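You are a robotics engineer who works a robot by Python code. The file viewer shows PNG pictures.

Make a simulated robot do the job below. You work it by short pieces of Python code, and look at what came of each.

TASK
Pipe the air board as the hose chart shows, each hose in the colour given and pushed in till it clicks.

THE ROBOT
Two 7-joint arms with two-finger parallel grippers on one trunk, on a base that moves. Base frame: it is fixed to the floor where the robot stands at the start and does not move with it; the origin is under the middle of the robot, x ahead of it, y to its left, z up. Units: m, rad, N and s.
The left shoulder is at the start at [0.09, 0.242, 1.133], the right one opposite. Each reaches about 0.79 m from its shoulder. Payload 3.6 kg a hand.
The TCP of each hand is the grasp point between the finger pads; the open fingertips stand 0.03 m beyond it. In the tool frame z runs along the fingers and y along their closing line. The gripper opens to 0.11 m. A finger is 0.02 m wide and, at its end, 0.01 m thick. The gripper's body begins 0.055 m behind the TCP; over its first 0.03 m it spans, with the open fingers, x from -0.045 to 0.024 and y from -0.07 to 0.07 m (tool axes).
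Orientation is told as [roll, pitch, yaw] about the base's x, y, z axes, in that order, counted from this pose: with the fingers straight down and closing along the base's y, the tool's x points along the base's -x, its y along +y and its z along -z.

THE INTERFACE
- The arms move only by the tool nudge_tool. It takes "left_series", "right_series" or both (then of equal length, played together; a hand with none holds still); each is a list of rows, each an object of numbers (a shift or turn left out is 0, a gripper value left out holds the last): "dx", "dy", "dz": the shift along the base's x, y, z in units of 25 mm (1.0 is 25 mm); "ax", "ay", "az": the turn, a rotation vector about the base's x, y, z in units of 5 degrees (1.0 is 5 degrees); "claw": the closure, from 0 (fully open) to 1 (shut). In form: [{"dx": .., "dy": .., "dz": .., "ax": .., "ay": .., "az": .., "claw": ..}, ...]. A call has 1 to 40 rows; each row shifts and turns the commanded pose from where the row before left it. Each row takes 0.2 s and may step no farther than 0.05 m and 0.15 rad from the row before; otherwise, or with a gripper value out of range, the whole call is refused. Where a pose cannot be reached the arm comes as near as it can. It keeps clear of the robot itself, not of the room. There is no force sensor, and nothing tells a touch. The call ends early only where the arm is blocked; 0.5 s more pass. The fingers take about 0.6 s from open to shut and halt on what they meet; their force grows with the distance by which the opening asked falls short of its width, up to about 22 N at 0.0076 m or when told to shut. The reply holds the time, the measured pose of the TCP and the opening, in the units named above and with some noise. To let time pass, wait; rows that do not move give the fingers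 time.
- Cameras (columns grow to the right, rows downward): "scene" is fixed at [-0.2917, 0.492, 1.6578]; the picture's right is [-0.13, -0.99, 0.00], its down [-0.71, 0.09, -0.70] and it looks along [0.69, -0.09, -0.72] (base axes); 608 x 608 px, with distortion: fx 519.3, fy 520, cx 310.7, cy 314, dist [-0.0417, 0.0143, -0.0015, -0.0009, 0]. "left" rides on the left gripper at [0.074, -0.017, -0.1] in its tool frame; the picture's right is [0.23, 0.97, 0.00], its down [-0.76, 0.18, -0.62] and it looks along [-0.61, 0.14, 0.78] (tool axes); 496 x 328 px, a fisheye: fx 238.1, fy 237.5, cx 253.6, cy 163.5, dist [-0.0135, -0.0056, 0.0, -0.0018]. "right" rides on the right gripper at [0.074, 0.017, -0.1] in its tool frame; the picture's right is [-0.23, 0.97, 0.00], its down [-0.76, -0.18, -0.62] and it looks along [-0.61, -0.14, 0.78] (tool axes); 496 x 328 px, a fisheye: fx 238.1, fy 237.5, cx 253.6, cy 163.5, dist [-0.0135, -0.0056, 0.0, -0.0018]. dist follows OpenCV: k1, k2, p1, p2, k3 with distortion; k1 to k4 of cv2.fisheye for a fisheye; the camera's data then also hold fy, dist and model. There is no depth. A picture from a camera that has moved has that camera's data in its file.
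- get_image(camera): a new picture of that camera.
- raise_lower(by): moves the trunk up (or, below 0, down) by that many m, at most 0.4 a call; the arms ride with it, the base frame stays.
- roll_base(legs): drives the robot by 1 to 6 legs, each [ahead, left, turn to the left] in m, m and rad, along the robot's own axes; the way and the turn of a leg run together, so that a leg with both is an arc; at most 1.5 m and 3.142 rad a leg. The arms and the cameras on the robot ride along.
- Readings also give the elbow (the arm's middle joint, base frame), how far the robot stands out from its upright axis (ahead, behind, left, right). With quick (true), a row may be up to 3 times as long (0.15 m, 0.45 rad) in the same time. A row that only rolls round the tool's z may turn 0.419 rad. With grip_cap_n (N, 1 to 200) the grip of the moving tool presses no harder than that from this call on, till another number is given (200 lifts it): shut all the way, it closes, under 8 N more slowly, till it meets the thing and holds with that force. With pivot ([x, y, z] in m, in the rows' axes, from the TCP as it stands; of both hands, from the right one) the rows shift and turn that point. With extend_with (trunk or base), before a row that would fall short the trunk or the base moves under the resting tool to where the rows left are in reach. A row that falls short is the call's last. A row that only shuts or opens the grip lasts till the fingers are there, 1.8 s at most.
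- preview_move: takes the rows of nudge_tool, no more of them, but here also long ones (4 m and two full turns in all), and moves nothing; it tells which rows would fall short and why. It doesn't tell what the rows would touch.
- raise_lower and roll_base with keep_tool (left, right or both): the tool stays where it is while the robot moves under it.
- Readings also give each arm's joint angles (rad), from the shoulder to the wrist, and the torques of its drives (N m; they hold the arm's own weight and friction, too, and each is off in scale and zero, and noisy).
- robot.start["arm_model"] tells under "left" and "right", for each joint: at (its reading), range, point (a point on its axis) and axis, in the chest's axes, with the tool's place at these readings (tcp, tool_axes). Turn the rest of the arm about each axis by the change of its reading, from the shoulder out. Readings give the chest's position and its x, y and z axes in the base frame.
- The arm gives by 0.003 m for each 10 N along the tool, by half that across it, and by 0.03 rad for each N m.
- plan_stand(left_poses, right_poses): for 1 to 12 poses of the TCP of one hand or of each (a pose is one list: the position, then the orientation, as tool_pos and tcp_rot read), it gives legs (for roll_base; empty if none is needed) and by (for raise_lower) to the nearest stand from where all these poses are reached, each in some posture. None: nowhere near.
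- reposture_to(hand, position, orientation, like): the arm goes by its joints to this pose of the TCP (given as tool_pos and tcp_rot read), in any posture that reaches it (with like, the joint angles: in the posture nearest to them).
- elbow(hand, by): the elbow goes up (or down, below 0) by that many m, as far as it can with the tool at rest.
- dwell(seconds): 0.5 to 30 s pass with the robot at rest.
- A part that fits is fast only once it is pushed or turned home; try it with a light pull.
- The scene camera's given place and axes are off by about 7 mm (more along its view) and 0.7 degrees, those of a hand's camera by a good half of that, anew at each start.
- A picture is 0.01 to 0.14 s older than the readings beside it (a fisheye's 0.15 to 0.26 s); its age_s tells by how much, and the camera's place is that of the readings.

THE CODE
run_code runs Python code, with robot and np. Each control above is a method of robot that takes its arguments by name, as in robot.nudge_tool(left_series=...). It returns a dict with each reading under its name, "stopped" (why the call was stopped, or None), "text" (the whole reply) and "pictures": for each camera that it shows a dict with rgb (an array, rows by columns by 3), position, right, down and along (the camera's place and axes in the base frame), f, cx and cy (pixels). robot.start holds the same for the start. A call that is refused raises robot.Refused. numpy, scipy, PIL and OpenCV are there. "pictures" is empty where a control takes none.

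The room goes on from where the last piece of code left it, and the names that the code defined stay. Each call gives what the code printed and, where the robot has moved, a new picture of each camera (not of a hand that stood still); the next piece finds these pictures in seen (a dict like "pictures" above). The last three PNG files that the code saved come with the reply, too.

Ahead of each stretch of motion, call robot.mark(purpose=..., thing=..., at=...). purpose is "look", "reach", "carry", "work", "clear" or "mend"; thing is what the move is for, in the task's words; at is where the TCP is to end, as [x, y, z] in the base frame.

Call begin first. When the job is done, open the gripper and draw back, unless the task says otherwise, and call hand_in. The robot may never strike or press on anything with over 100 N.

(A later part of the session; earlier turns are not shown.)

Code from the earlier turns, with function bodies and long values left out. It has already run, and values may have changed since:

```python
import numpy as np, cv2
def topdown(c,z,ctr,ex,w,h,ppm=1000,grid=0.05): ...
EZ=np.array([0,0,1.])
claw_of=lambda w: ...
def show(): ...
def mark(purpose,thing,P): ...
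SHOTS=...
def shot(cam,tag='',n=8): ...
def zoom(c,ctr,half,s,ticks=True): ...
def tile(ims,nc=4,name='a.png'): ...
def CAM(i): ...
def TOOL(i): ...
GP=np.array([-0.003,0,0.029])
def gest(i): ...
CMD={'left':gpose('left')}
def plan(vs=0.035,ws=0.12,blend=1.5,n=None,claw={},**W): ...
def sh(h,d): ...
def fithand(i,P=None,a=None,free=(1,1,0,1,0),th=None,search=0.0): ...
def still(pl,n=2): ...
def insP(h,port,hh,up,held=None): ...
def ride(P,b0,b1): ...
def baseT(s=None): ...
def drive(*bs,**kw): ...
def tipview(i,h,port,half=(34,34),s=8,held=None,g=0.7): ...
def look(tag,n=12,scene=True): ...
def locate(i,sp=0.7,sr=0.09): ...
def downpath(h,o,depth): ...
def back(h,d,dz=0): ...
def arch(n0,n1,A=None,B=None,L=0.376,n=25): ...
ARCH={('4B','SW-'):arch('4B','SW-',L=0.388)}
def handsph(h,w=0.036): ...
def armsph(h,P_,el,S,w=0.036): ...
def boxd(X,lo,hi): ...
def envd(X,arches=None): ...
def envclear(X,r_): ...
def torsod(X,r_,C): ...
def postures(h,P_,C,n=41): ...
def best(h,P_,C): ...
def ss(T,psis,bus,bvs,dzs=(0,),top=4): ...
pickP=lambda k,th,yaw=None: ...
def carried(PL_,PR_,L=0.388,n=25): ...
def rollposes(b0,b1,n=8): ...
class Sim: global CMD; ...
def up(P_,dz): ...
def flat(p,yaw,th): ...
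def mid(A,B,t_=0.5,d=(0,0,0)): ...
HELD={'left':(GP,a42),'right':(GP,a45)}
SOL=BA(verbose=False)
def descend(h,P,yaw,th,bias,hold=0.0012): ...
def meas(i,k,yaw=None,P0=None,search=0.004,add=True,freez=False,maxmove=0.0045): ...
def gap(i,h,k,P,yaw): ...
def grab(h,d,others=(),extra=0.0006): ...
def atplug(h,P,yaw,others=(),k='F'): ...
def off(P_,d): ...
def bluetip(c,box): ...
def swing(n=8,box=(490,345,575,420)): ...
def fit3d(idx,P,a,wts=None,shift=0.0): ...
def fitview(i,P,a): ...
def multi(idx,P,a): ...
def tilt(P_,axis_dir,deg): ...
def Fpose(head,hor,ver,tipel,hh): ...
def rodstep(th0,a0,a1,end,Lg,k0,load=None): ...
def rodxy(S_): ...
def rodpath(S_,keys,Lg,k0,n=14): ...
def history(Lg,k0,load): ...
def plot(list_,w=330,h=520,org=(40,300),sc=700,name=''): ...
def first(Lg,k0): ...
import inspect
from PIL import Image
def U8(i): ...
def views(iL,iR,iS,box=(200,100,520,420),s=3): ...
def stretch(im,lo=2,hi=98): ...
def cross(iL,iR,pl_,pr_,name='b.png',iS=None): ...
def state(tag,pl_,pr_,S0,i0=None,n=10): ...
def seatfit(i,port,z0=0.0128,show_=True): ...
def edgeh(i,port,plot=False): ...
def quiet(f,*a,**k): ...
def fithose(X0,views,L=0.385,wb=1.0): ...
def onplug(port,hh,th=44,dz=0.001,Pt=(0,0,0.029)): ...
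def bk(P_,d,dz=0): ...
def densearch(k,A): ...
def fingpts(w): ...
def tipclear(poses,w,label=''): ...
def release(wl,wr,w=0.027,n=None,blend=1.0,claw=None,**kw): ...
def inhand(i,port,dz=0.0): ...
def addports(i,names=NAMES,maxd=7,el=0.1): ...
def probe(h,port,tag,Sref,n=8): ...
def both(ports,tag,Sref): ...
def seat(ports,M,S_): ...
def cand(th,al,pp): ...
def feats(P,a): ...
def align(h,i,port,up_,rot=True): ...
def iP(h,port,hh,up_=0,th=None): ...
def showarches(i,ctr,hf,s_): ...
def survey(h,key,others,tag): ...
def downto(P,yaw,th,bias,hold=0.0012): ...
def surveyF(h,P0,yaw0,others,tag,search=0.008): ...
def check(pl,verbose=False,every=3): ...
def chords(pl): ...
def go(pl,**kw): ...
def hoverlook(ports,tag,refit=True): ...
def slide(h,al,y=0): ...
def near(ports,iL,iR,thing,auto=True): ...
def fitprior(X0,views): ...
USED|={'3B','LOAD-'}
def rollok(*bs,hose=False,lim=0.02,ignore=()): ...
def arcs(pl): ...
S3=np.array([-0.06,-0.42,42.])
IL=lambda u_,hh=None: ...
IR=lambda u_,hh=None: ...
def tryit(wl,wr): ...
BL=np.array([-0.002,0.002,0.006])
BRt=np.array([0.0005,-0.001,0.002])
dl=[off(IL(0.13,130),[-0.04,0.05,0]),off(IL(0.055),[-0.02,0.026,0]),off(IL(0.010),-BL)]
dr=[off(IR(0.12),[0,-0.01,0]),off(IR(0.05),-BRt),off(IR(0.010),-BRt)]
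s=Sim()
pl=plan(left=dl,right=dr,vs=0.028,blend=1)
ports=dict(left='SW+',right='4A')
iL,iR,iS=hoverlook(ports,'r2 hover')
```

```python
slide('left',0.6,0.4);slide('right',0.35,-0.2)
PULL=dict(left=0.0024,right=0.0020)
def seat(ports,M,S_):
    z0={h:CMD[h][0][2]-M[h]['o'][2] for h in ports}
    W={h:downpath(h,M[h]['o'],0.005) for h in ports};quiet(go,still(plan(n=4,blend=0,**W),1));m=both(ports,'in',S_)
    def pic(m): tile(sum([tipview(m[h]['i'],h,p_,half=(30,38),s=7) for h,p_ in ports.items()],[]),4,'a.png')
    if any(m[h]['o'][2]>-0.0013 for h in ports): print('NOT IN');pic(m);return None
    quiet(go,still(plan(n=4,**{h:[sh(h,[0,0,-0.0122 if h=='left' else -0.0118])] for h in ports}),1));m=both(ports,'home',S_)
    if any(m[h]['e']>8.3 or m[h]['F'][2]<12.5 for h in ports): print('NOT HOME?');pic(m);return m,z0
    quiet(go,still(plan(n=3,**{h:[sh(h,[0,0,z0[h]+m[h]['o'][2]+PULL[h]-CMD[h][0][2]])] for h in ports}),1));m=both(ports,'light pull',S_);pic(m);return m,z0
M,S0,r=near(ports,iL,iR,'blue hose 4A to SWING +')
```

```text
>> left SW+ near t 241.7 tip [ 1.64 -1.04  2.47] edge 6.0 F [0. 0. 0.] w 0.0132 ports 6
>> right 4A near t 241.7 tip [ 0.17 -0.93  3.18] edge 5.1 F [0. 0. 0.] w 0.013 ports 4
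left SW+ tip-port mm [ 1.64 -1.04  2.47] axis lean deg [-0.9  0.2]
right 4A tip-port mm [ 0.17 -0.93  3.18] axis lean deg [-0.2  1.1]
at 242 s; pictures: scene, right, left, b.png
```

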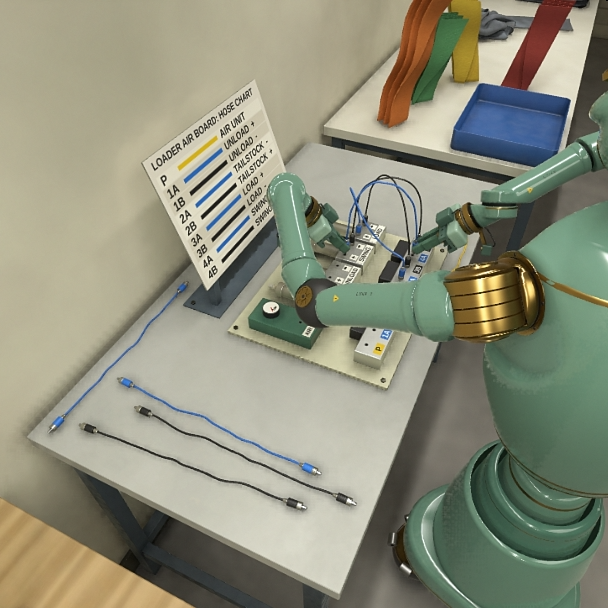

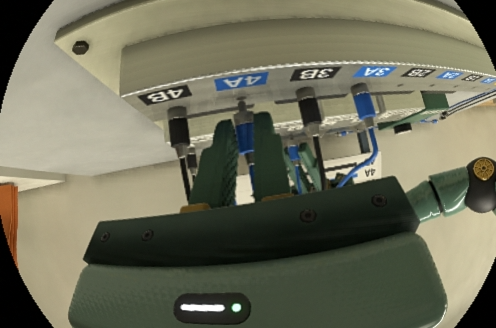

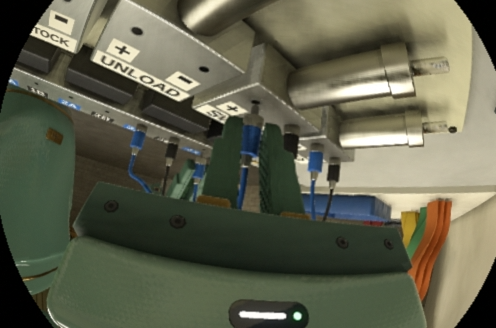

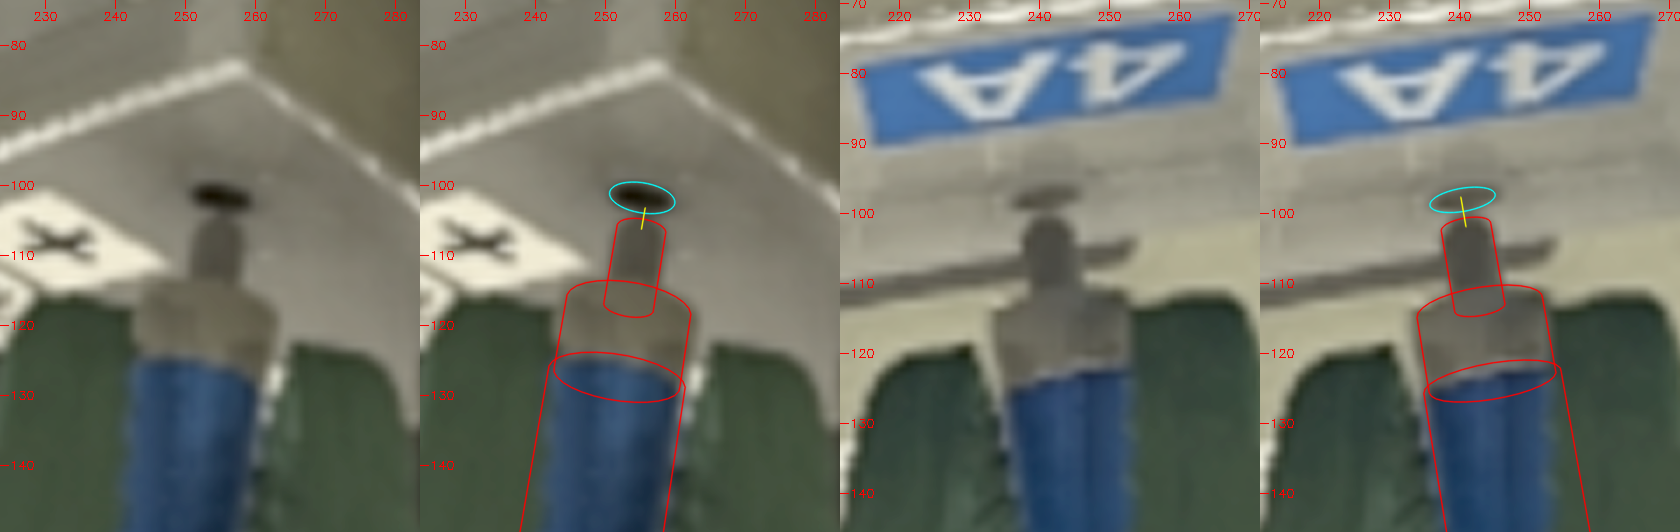

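```python
mark('work','blue hose 4A to SWING +',sh('left',[0,0,-0.011]));r=seat(ports,M,S0)
```

```text
>> left SW+ in t 242.8 tip [ 0.28 -0.18 -2.48] edge 9.0 F [0.7 1.8 5.3] w 0.0132 ports 4
>> right 4A in t 242.8 tip [ 0.52 -0.4  -1.86] edge 7.0 F [0.3 3.5 4.1] w 0.0129 ports 4
>> left SW+ home t 243.9 tip [ 0.3  -0.02 -8.76] edge 7.8 F [-2.4  4.8 19.7] w 0.0132 ports 6
>> right 4A home t 243.9 tip [ 0.25  0.73 -9.04] edge 7.6 F [ 3.2  5.5 13.5] w 0.0129 ports 2
>> left SW+ light pull t 244.8 tip [ 0.13  0.14 -8.84] edge 7.9 F [-1.6  0.  -2.1] w 0.0132 ports 5
>> right 4A light pull t 244.8 tip [-0.5   0.67 -9.08] edge 7.7 F [ 1.3  0.2 -1.4] w 0.0129 ports 1
left SW+ tip-port mm [ 0.13  0.14 -8.84] axis lean deg [-1.   0.1]
right 4A tip-port mm [-0.5   0.67 -9.08] axis lean deg [-0.1  1. ]
at 245 s; pictures: scene, right, left, a.png
```

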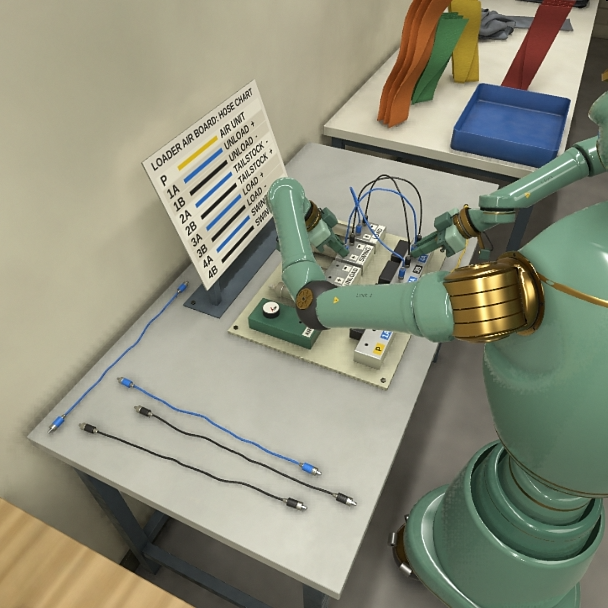

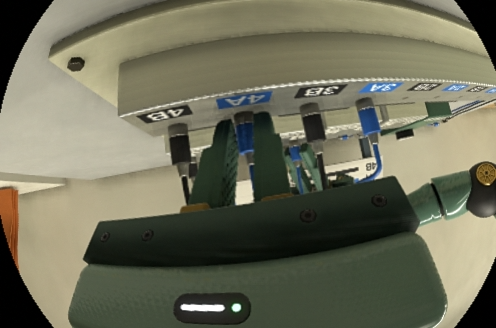

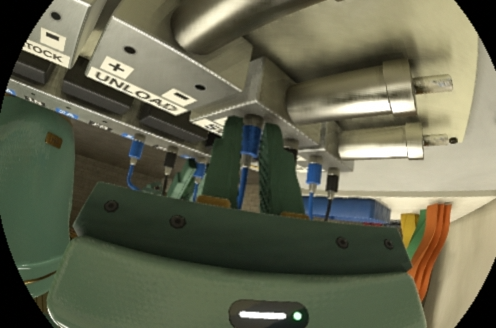

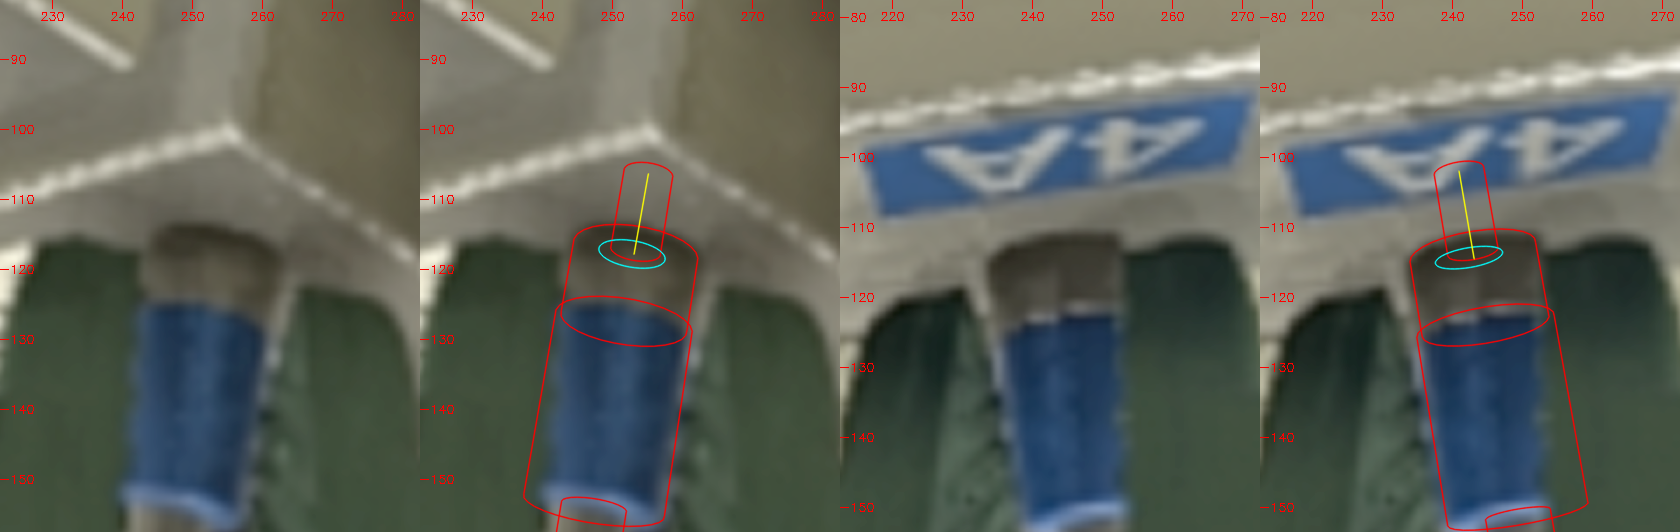

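```python
shot('scene','r2 seated',10);iS=len(SHOTS)-1;USED|={'4A','SW+'}
ARCH[('4A','SW+')]=arch('4A','SW+',L=0.385)
im,o=zoom(CAM(iS),(385,225),(55,60),9);im2=showarches(iS,(385,225),(55,60),9);tile([im,im2],2,'a.png')
b0=baseT();Sk=np.array([-0.265,-0.352,93.])
PN=up(pickP(('k3',1),45),0.035);PF=up(pickP(('k3',0),41),0.04)
TR=ride(off(PN,[0,-0.005,0.045]),Sk,b0);print(TR[0])
TL=(np.array([0.075,0.185,0.965]),ride(flat([0,0,0],112,65),Sk,b0)[1]);print(ride(TL,b0,Sk)[0])
wl=[back('left',0.05),(np.array([0.13,0.205,0.915]),mid(CMD['left'],TL,0.3)[1]),TL];wr=[back('right',0.055),off(mid(back('right',0.055),TR,0.4),[0,-0.02,0.03]),TR]
WLk=flat([-0.455,0.345,0.905],93,44)
s=Sim();s.arms(left=wl,right=wr);s.roll(Sk);s.arms(left=[WLk],right=[pickP(('k3',1),45)])
WR=flat([-0.305,-0.035,0.845],277,80);s.arms(right=[up(pickP(('k3',1),45),0.02),WR],left=[off(PF,[-0.05,0,0.015]),PF])
pl=plan(left=wl,right=wr)
for h in CMD: tipclear(pl[1][h],0.026,h)
```

```text
shot 200 scene r2 seated
[ 0.1012 -0.1848  0.8867]
[-0.6602  0.1335  0.965 ]
    left rows 19 bad [] mg 0.32 d 0.534 |J6| 2.15 q [ 0.92  1.   -0.38  2.12  1.93 -2.46 -1.23] el [-0.22  0.1   1.02]
    right rows 19 bad [] mg 0.34 d 0.467 |J6| 0.54 q [ 1.83 -0.04 -1.92  1.56 -1.12  1.53 -2.23] el [ 0.38 -0.31  1.14]
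arms | lhand 20 arch4A@0, larm 57 arch3A@0, rhand 21 arch4B@0
roll | lhand 12 woodstuff@7, larm 44 woodstuff@7
    left rows 11 bad [] mg 0.35 d 0.473 |J6| 1.67 q [ 1.05  0.29 -0.68  1.53  0.77 -1.67 -1.99] el [-0.6  -0.03  0.95]
    right rows 11 bad [] mg 0.35 d 0.492 |J6| 1.53 q [ 1.59 -0.05 -1.92  1.43 -1.34  1.56 -2.28] el [-0.09  0.05  1.07]
arms | lhand 18 woodstuff@0, larm 51 woodstuff@0, L-R 57 @10
    right rows 8 bad [] mg 0.36 d 0.487 |J6| 1.39 q [ 1.9   0.08 -1.92  1.97 -1.79  1.39 -1.81] el [-0.05  0.06  1.16]
    left rows 8 bad [] mg 0.53 d 0.499 |J6| 1.47 q [ 1.02  0.13 -0.85  1.39  0.51 -1.47 -1.92] el [-0.54 -0.03  0.93]
arms | rtor 51 @7, L-R 36 @2
left fingers: 4A 5@0, cyl 11@0
right fingers: 4B 14@0, 3B 21@0, 4A 8@0, manif 15@0
at 245 s; pictures: a.png
```

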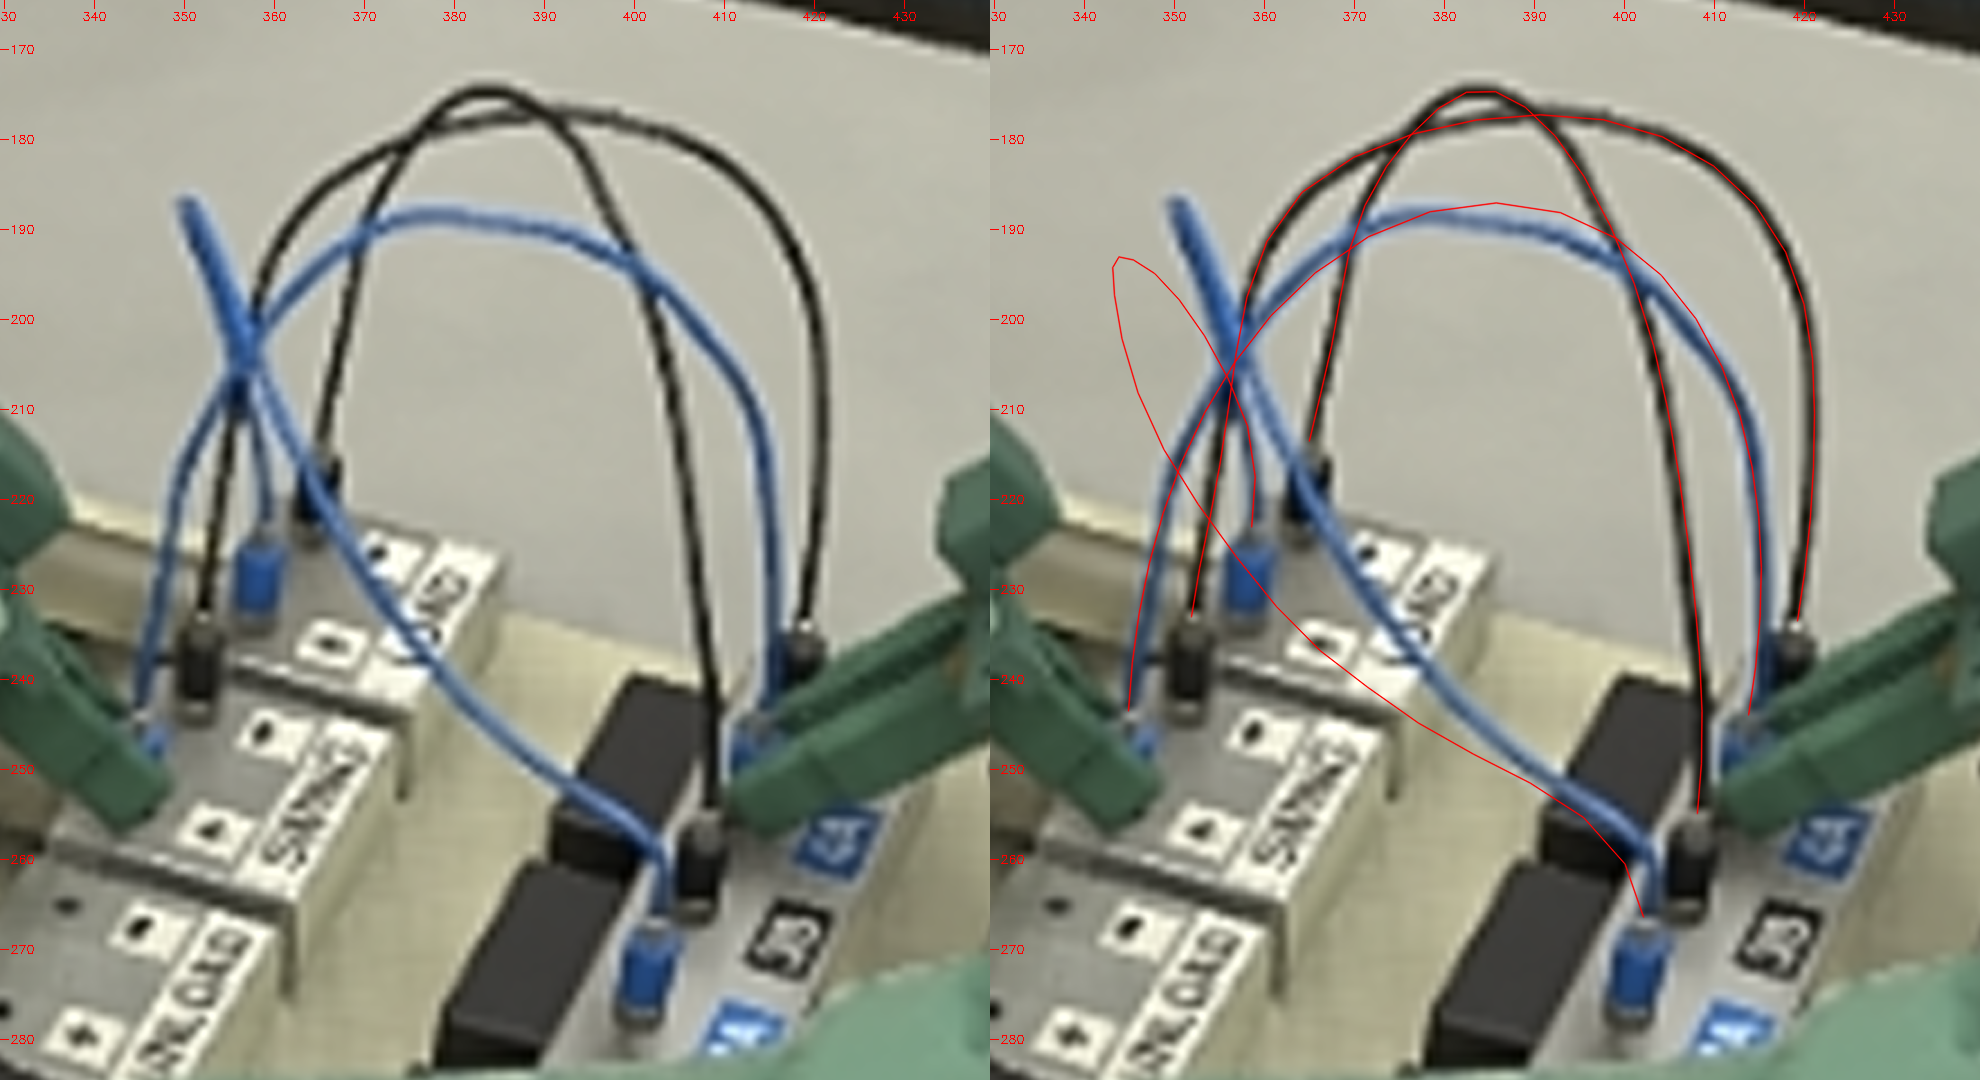

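```python
p1=[(359,220),(358.7,213),(357,206),(354,197),(351.5,190),(350.2,187),(353,194),(357,203),(362,214),(368,226),(376,237),(385,246),(394,253),(401,258),(402.7,263)]
p2=[(345.3,242),(347,230),(349,219),(353,210),(359,200),(366,193),(374,189),(383,188.5),(392,190.7),(400,194),(407,201),(413,209),(415,220),(415.3,234)]
ARCH[('3A','LOAD+')]=fithose(ARCH[('3A','LOAD+')],[(CAM(iS),p1,1.0,(0.97,0.03))]);ARCH[('4A','SW+')]=fithose(ARCH[('4A','SW+')],[(CAM(iS),p2,1.0,(0.98,0.05))])
print(ARCH[('3A','LOAD+')][::3].round(3));print(ARCH[('4A','SW+')][::3].round(3))
Image.fromarray(np.hstack([topdown(CAM(154),0.80,(-0.9,0.1),(1,0),1.0,0.9,900,0.1),topdown(CAM(184),0.80,(-0.9,0.1),(1,0),1.0,0.9,900,0.1)])).save('a.png')
```

```text
cost 4.9
cost 3.0
[[0.176 0.003 0.878]
 [0.164 0.021 0.919]
 [0.158 0.059 0.946]
 [0.171 0.096 0.974]
 [0.199 0.129 0.996]
 [0.237 0.157 1.   ]
 [0.272 0.166 0.971]
 [0.286 0.158 0.925]
 [0.289 0.153 0.878]]
[[0.266 0.003 0.878]
 [0.265 0.005 0.926]
 [0.26  0.015 0.973]
 [0.247 0.041 1.011]
 [0.23  0.08  1.03 ]
 [0.212 0.12  1.015]
 [0.201 0.14  0.973]
 [0.199 0.149 0.926]
 [0.199 0.153 0.878]]
at 245 s; pictures: a.png
```

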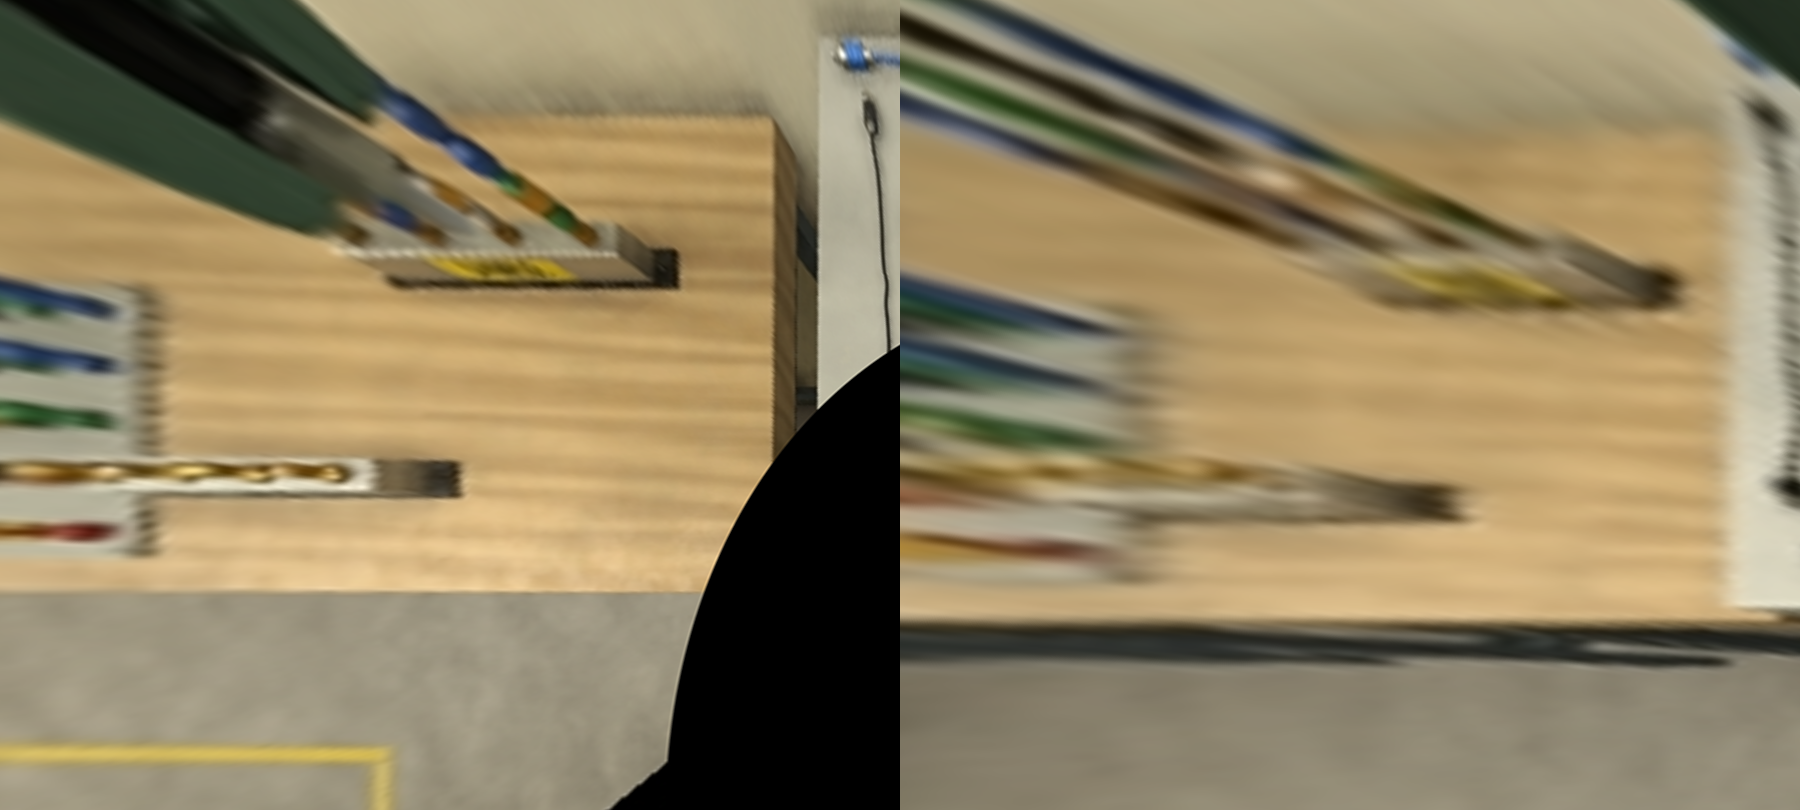

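```python
src=inspect.getsource(envd).replace("'woodstuff':boxd(X,[-1.8,0.1,0],[-0.72,0.53,1.2])","'woodstuff':np.minimum(boxd(X,[-1.8,0.27,0],[-0.72,0.53,1.25]),boxd(X,[-1.8,-0.1,0],[-0.97,0.53,1.25]))");exec(src,globals());ENVSRC=src
def letgo(ports,S_,thing,to,w=0.025,also={}):
    mark('clear',thing,to);pl=({h+'_series':[dict(claw=claw_of(w))] for h in ports},{h:[CMD[h]] for h in ports});quiet(go,pl)
    m=both(ports,'open',S_)
    for h in also: print([(p_,float(edgeh(m[h]['i'],p_)[0])) for p_ in also[h]])
    return m
m=letgo(ports,S0,'blue hose 4A to SWING +',TL,also=dict(left=('SW+','SW-','LOAD+'),right=('4A','4B','3B','3A')))
if all(m[h]['e']<8.45 for h in m):
    cl=[claw_of(0.025)]*7+[claw_of(0.034)];pl=plan(left=wl,right=wr,claw=dict(left=cl,right=cl));check(pl);go(pl)
    rollok(Sk);mark('reach','black hose for 1B, near plug',pickP(('k3',1),45));drive(Sk)
    P,yaw,bias=survey('right',('k3',1),[('k4',1),('b',1)],'pre k3N')
```

```text
>> left SW+ open t 245.5 tip [ 0.44 -1.21 -6.1 ] edge 8.3 F [1.  0.7 0.4] w 0.0245 ports 6
>> right 4A open t 245.5 tip [-0.4  -0.35 -7.76] edge 7.8 F [ 0.3  0.5 -1.3] w 0.0249 ports 3
[('SW+', 8.3), ('SW-', 8.4), ('LOAD+', 8.9)]
[('4A', 7.8), ('4B', 8.1), ('3B', 8.1), ('3A', 8.0)]
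left rows 19 bad [] min margin 0.32 max d 0.534 end q [ 0.92  1.   -0.38  2.12  1.92 -2.46 -1.24] elbow [-0.22  0.1   1.02]
right rows 19 bad [] min margin 0.34 max d 0.468 end q [ 1.83 -0.04 -1.92  1.56 -1.13  1.53 -2.23] elbow [ 0.38 -0.31  1.14]
left err mm [0.4 3.9 4.7] deg [0.86 0.18 0.35] w 0.0336
right err mm [-1.6  0.9 -0.1] deg [ 0.82 -1.06  0.42] w 0.034
roll |
[[-0.011369099399781544, 0.23283633869805165, 0.8882026343530594]]
left G [-0.6576  0.1349  0.9695] z [-0.172  0.399 -0.901] x [-0.34   0.834  0.434] w 0.0336 q [ 0.96  1.02 -0.42  2.12  1.92 -2.44 -1.23] el [-0.77 -0.15  1.03]
right G [-0.3544 -0.0795  0.886 ] z [ 0.002 -0.69  -0.723] x [ 0.001 -0.723  0.69 ] w 0.034 q [ 1.89 -0.06 -1.97  1.58 -1.05  1.46 -2.23] el [-0.09  0.06  1.16]
base [-0.2654 -0.3484 93.082 ] chest [-0.266 -0.28   1.136] t 253.4
shot 203 right pre k3N
shot 203 ports ['P', '1A', '1B'] median off [-0.2   0.33]
203 ('k3', 1) [-0.3549 -0.0738  0.8067] yaw 269.3 rms 11.2 moved [1.7 0.6 0. ] 
203 ('k4', 1) [-0.3909  0.002   0.8067] yaw 287.2 rms 11.2 moved [8.1 3.7 0. ] NOT USED
203 ('b', 1) [-0.3212  0.0028  0.8067] yaw 219.4 rms 3.1 moved [8.8 1.1 0. ] NOT USED
  located 203 [ 1.27 -0.75 -0.56  0.03  0.03  0.01] rms px 0.08
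203 ('k3', 1) [-0.3564 -0.0744  0.8067] yaw 269.3 rms 11.2 moved [0.2 0.  0. ] 
est-cmd [-3.2 -1.3 -0.7]
at 253 s; pictures: scene, right, left, a.png
```

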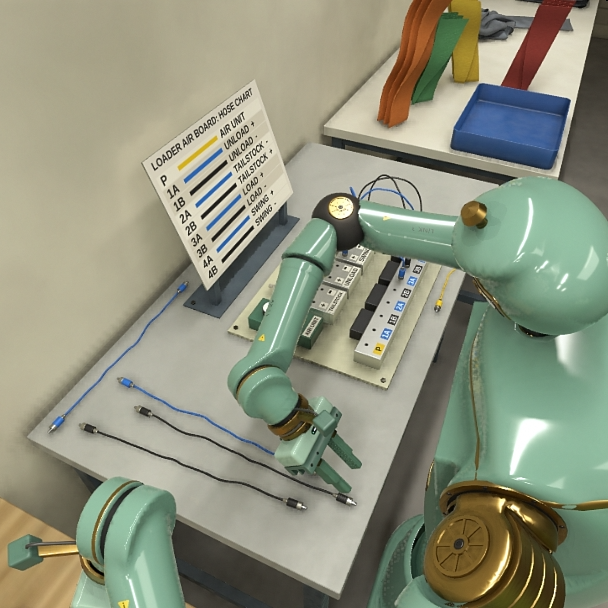

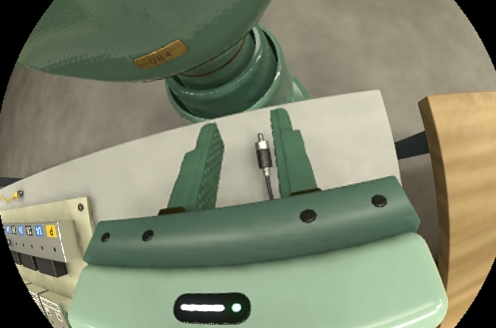

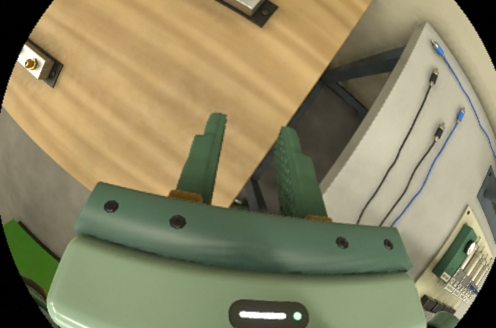

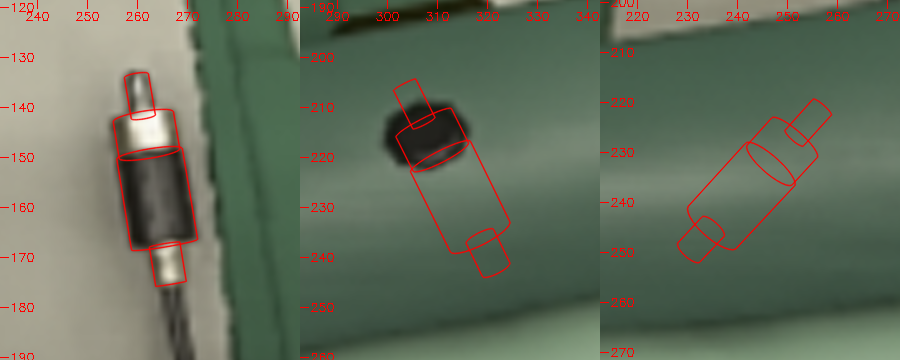

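```python
tg=downto(P,yaw,45,bias,hold=0.0010)
pl=plan(left=[WLk],right=[up(tg,0.03),tg],blend=0.6);check(pl);go(still(pl))
d=atplug('right',P,yaw,[])
```

```text
left rows 11 bad [] min margin 0.40 max d 0.474 end q [ 1.08  0.32 -0.73  1.53  0.8  -1.65 -1.97] elbow [-0.6  -0.03  0.96]
right rows 11 bad [] min margin 0.34 max d 0.492 end q [ 1.63 -0.06 -1.96  1.43 -1.27  1.52 -2.28] elbow [-0.09  0.05  1.08]
left err mm [-3.5  2.1  5.3] deg [0.62 0.31 0.54] w 0.0336
right err mm [-1.8 -1.6 -1.5] deg [ 1.28 -0.1   0.26] w 0.034
shot 204 right at F
shot 204 ports [] median off [0. 0.]
204 tmp [-0.3561 -0.0754  0.8067] yaw 269.5 rms 14.5 moved [ 0.4 -1.1  0. ] 
  located 204 [ 0.47  0.84  0.11 -0.03  0.02  0.  ] rms px 0.02
204 F [-0.3564 -0.0744  0.8067] yaw 269.5 rms 14.5 moved [ 0. -0.  0.] 
plug - grasp point mm [-1.  -0.7  0.8] corner height mm 0.10 yaw diff -0.1 est-cmd [-2.2 -0.7 -2.5]
at 256 s; pictures: scene, right, left, a.png
```

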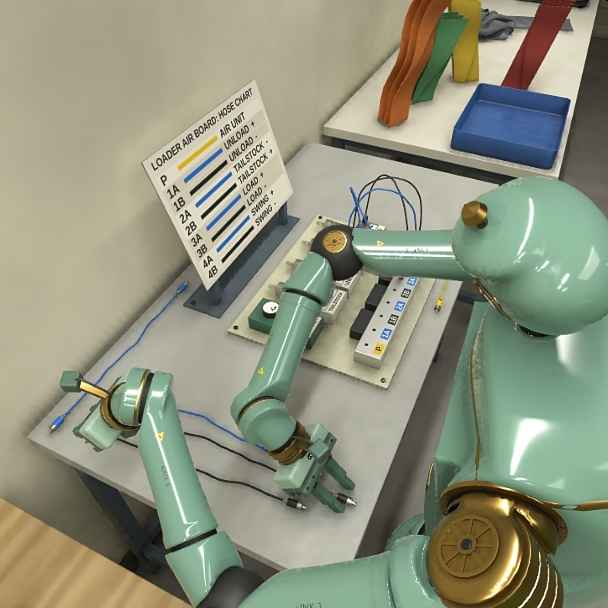

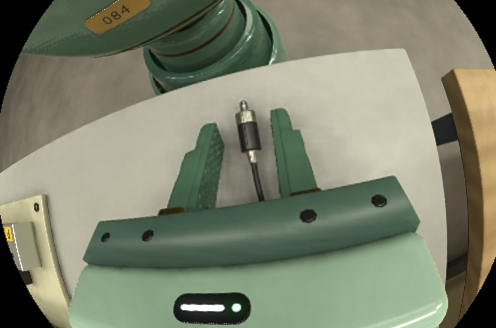

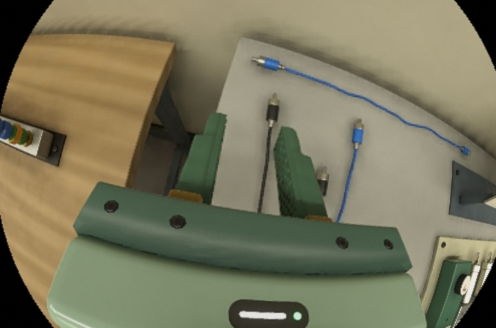

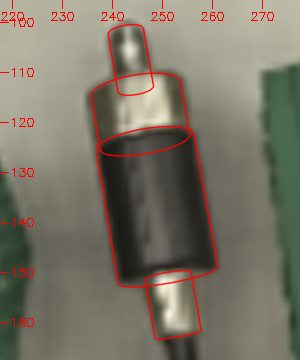

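```python
grab('right',d,[],extra=0.0013)
WR=flat([-0.335,-0.035,0.85],277,80);wr=[up(CMD['right'],0.02),WR];wl=[off(PF,[-0.07,0.003,0.025]),off(PF,[0.003,0,-0.004])]
s=Sim();s.arms(right=wr,left=wl);pl=plan(right=wr,left=wl);check(pl)
mark('reach','black hose for UNLOAD -, far plug',pickP(('k3',0),41));go(still(pl))
P,yaw,bias=surveyF('left',SOL['pl'][('k3',0)],90,[('b',0),('k4',0),('bb',0),('bb',1)],'pre k3F')
```

```text
right err mm [-0.3 -0.9  0.7] deg [ 1.17 -0.09  0.26] w 0.0129
shot 205 right closed
shot 205 ports [] median off [0. 0.]
shot 205 in hand P [-3.55  0.36 29.53] theta 46.1 side 0.0 rms 15.5
   corner height mm 1.69 tip y 0.36
    right rows 8 bad [] mg 0.31 d 0.488 |J6| 1.23 q [ 2.03 -0.06 -2.01  1.86 -1.57  1.23 -1.82] el [-0.09  0.05  1.2 ]
    left rows 8 bad [] mg 0.54 d 0.501 |J6| 1.45 q [ 1.03  0.14 -0.9   1.37  0.52 -1.45 -1.89] el [-0.54 -0.03  0.94]
arms | rtor 54 @7, L-R 35 @2
right rows 8 bad [] min margin 0.31 max d 0.488 end q [ 2.03 -0.06 -2.01  1.86 -1.57  1.23 -1.82] elbow [-0.09  0.05  1.2 ]
left rows 8 bad [] min margin 0.54 max d 0.501 end q [ 1.03  0.14 -0.9   1.37  0.52 -1.45 -1.89] elbow [-0.54 -0.03  0.94]
right err mm [-1.4 -2.3 -1.1] deg [ 1.08 -0.09  0.38] w 0.0129
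left err mm [-4.6  3.2  5.1] deg [0.62 0.34 0.78] w 0.0336
shot 206 left pre k3F
shot 206 ports [] median off [0. 0.]
206 ('b', 0) [-0.3163  0.4198  0.8067] yaw 88.2 rms 11.2 moved [-2.1  0.6  0. ] 
206 ('k4', 0) [-0.4318  0.4148  0.8067] yaw 94.7 rms 10.2 moved [-1.8  0.2  0. ] 
206 ('bb', 0) [-0.4499  0.476   0.8067] yaw 182.6 rms 15.7 moved [-1.5 -0.8  0. ] 
206 ('bb', 1) [-0.0337  0.4754  0.8067] yaw 3.1 rms 7.6 moved [-3.3  0.2  0. ] 
  located 206 [ 1.54  0.73 -0.32 -0.    0.05  0.08] rms px 0.20
206 F [-0.3554  0.3482  0.8067] yaw 93.6 rms 24.9 moved [-0.3  5.   0. ] 
est-cmd [-4.3  2.1  5.6]
at 261 s; pictures: scene, right, left, a.png
```

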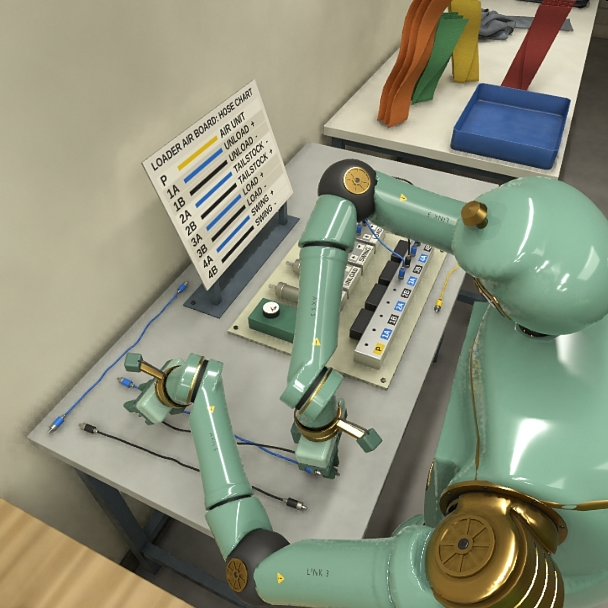

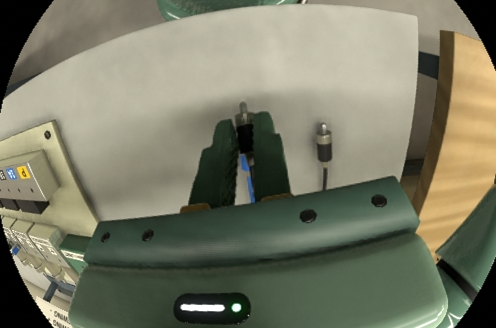

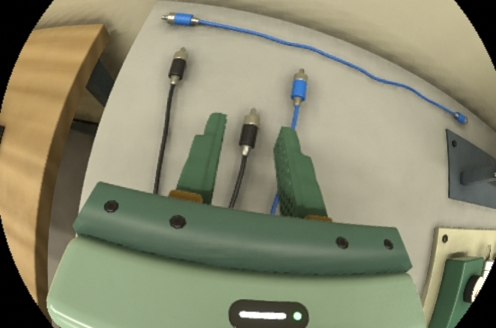

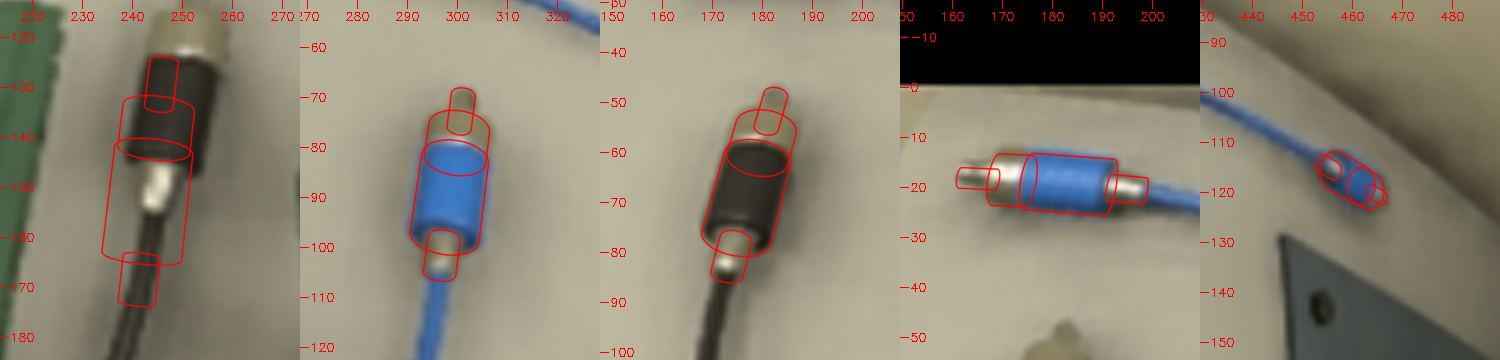

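```python
P,yaw,im=meas(206,'F',P0=np.array([-0.354,0.364,SOL['zp']]),yaw=86,add=False,search=0.006)
def heldat(i,h,corner=0.0):
    """in-hand pose with the fingertip corner at a given height over the table"""
    p,R=TOOL(i);n=R.T@EZ;a=np.cross(n,[0,1.,0]);a*=np.sign(a[2])/np.linalg.norm(a)
    P=GP.copy();P=P+n*(0.0065-corner-(P-np.array([-0.01,0,0.03]))@n);P,a,im=fithand(i,P,a,(1,1,0,0,0));HELD[h]=(P,a)
heldat(205,'right',0.0003)
tg=downto(P,yaw,41,bias);pl=plan(left=[up(tg,0.014),tg],n=4,blend=0);check(pl);go(still(pl))
d=atplug('left',P,yaw,[('b',0),('k4',0),('bb',1)])
```

```text
206 F [-0.3535  0.3635  0.8067] yaw 88.9 rms 8.5 moved [ 0.5 -0.5  0. ] 
shot 205 in hand P [-2.88  0.57 28.25] theta 46.1 side 0.0 rms 15.2
left rows 4 bad [] min margin 0.49 max d 0.530 end q [ 1.02  0.09 -0.9   1.19  0.42 -1.24 -1.98] elbow [-0.53 -0.03  0.93]
left err mm [-4.1  2.6  5.3] deg [0.34 0.44 0.71] w 0.0336
shot 207 left at F
shot 207 ports [] median off [0. 0.]
207 ('b', 0) [-0.3139  0.4188  0.8067] yaw 87.9 rms 12.4 moved [ 0.3 -0.4  0. ] 
207 ('k4', 0) [-0.4295  0.4139  0.8067] yaw 95.0 rms 11.3 moved [ 0.5 -0.6  0. ] 
207 ('bb', 1) [-0.0334  0.4738  0.8067] yaw 3.4 rms 8.4 moved [-3.  -1.4  0. ] 
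207 tmp [-0.353   0.3629  0.8067] yaw 89.0 rms 10.4 moved [ 0.5 -0.5  0. ] 
  located 207 [-0.59 -0.47 -0.36  0.01  0.08  0.05] rms px 0.14
207 F [-0.3534  0.3634  0.8067] yaw 88.9 rms 10.3 moved [ 0.  -0.1  0. ] 
plug - grasp point mm [ 1.  -0.7 -0.8] corner height mm 1.32 yaw diff -1.1 est-cmd [-5.3  2.8  5.2]
at 262 s; pictures: scene, left, a.png
```

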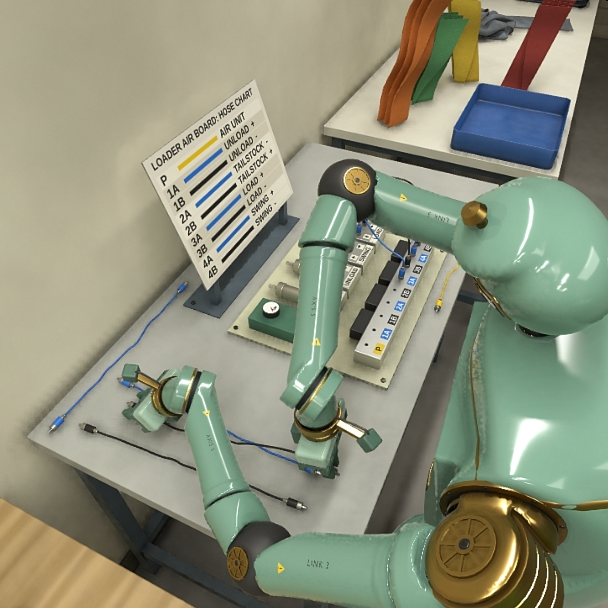

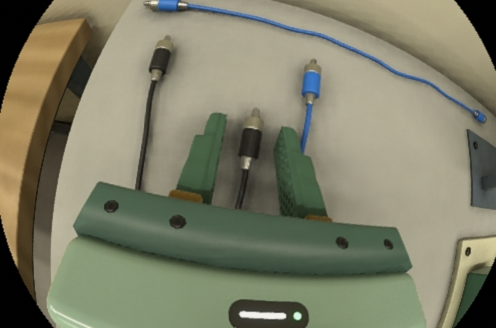

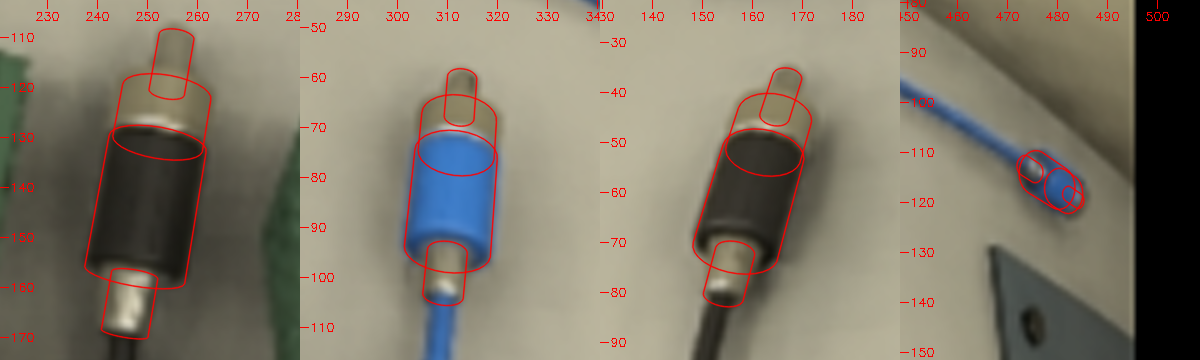

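```python
grab('left',d,[('b',0),('k4',0),('bb',1)],extra=0.0016)
S2=baseT()
for hf,hn in((125,295),(130,305),(135,300)):
    print(hf,hn);ss([('left',insP('left','UNL-',hf,0)),('right',insP('right','1B',hn,0))],(45,50,55,60),np.arange(-0.24,0.0,0.03),(-0.36,-0.39,-0.42,-0.45),top=5)
```

```text
left err mm [-6.2  3.4  7.3] deg [0.51 0.44 0.89] w 0.0127
shot 208 left closed
shot 208 ports [] median off [0. 0.]
208 ('b', 0) [-0.3146  0.4203  0.8067] yaw 88.1 rms 12.6 moved [-0.4  1.   0. ] 
208 ('k4', 0) [-0.4313  0.4152  0.8067] yaw 94.9 rms 10.0 moved [-1.3  0.7  0. ] 
208 ('bb', 1) [-0.0307  0.4768  0.8067] yaw 4.2 rms 8.3 moved [-0.3  1.7  0. ] 
  located 208 [ 0.35  0.46  0.68 -0.05  0.06  0.11] rms px 0.13
shot 208 in hand P [-2.96 -0.06 28.74] theta 40.6 side 0.0 rms 8.8
   corner height mm 0.33 tip y -0.06
125 295
  0.74 (-0.21, -0.36, 45.0, 0.0) mg 0.45 d 0.57 el [-0.19  0.14  1.04] arm 0.078 chart hand 0.032 cyl tor 0.31 | mg 0.30 d 0.36 el [ 0.31 -0.34  1.08] arm 0.096 manif hand 0.030 manif tor 0.14
  0.70 (-0.15, -0.42, 45.0, 0.0) mg 0.37 d 0.57 el [-0.16  0.1   1.05] arm 0.078 chart hand 0.032 cyl tor 0.33 | mg 0.28 d 0.41 el [ 0.32 -0.32  1.11] arm 0.096 manif hand 0.030 manif tor 0.14
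  0.69 (-0.18, -0.39, 45.0, 0.0) mg 0.43 d 0.57 el [-0.18  0.12  1.05] arm 0.078 chart hand 0.032 cyl tor 0.32 | mg 0.28 d 0.38 el [ 0.32 -0.33  1.08] arm 0.096 manif hand 0.030 manif tor 0.14
  0.68 (-0.09, -0.45, 45.0, 0.0) mg 0.44 d 0.57 el [-0.14  0.07  1.02] arm 0.078 chart hand 0.032 cyl tor 0.34 | mg 0.27 d 0.44 el [ 0.33 -0.3   1.11] arm 0.096 manif hand 0.030 manif tor 0.12
  0.67 (-0.12, -0.45, 45.0, 0.0) mg 0.27 d 0.58 el [-0.14  0.07  1.06] arm 0.078 chart hand 0.032 cyl tor 0.34 | mg 0.33 d 0.43 el [ 0.32 -0.32  1.11] arm 0.096 manif hand 0.030 manif tor 0.14
130 305
  1.20 (-0.15, -0.42, 45.0, 0.0) mg 0.51 d 0.56 el [-0.18  0.1   1.03] arm 0.085 chart hand 0.032 cyl tor 0.33 | mg 0.49 d 0.42 el [ 0.31 -0.31  1.15] arm 0.088 arch3A hand 0.030 manif tor 0.16
  1.09 (-0.12, -0.42, 45.0, 0.0) mg 0.48 d 0.54 el [-0.18  0.11  1.03] arm 0.085 chart hand 0.032 cyl tor 0.33 | mg 0.44 d 0.42 el [ 0.33 -0.3   1.15] arm 0.088 arch3A hand 0.030 manif tor 0.14
  1.09 (-0.18, -0.36, 45.0, 0.0) mg 0.49 d 0.53 el [-0.21  0.17  1.05] arm 0.085 chart hand 0.032 cyl tor 0.31 | mg 0.44 d 0.37 el [ 0.32 -0.3   1.14] arm 0.088 arch3A hand 0.030 manif tor 0.14
  1.07 (-0.15, -0.39, 45.0, 0.0) mg 0.49 d 0.54 el [-0.2   0.14  1.04] arm 0.085 chart hand 0.032 cyl tor 0.32 | mg 0.43 d 0.39 el [ 0.33 -0.3   1.15] arm 0.088 arch3A hand 0.030 manif tor 0.14
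  1.06 (-0.18, -0.39, 45.0, 0.0) mg 0.50 d 0.56 el [-0.19  0.13  1.04] arm 0.085 chart hand 0.032 cyl tor 0.32 | mg 0.42 d 0.40 el [ 0.31 -0.32  1.14] arm 0.088 arch3A hand 0.030 manif tor 0.16
135 300
  1.20 (-0.21, -0.39, 45.0, 0.0) mg 0.49 d 0.56 el [-0.21  0.13  1.05] arm 0.093 chart hand 0.032 cyl tor 0.32 | mg 0.50 d 0.39 el [ 0.29 -0.33  1.14] arm 0.094 manif hand 0.030 manif tor 0.17
  1.11 (-0.18, -0.42, 45.0, 0.0) mg 0.44 d 0.57 el [-0.19  0.1   1.05] arm 0.093 chart hand 0.032 cyl tor 0.33 | mg 0.50 d 0.42 el [ 0.29 -0.33  1.15] arm 0.094 manif hand 0.030 manif tor 0.17
  1.08 (-0.15, -0.42, 45.0, 0.0) mg 0.49 d 0.55 el [-0.2   0.11  1.04] arm 0.093 chart hand 0.032 cyl tor 0.33 | mg 0.43 d 0.41 el [ 0.32 -0.32  1.11] arm 0.094 manif hand 0.030 manif tor 0.15
  1.05 (-0.18, -0.39, 45.0, 0.0) mg 0.49 d 0.54 el [-0.21  0.14  1.05] arm 0.093 chart hand 0.032 cyl tor 0.32 | mg 0.42 d 0.39 el [ 0.32 -0.33  1.11] arm 0.094 manif hand 0.030 manif tor 0.15
  1.04 (-0.12, -0.45, 45.0, 0.0) mg 0.49 d 0.56 el [-0.18  0.08  1.04] arm 0.093 chart hand 0.032 cyl tor 0.34 | mg 0.41 d 0.44 el [ 0.32 -0.32  1.11] arm 0.094 manif hand 0.030 manif tor 0.15
at 263 s; pictures: scene, left
```

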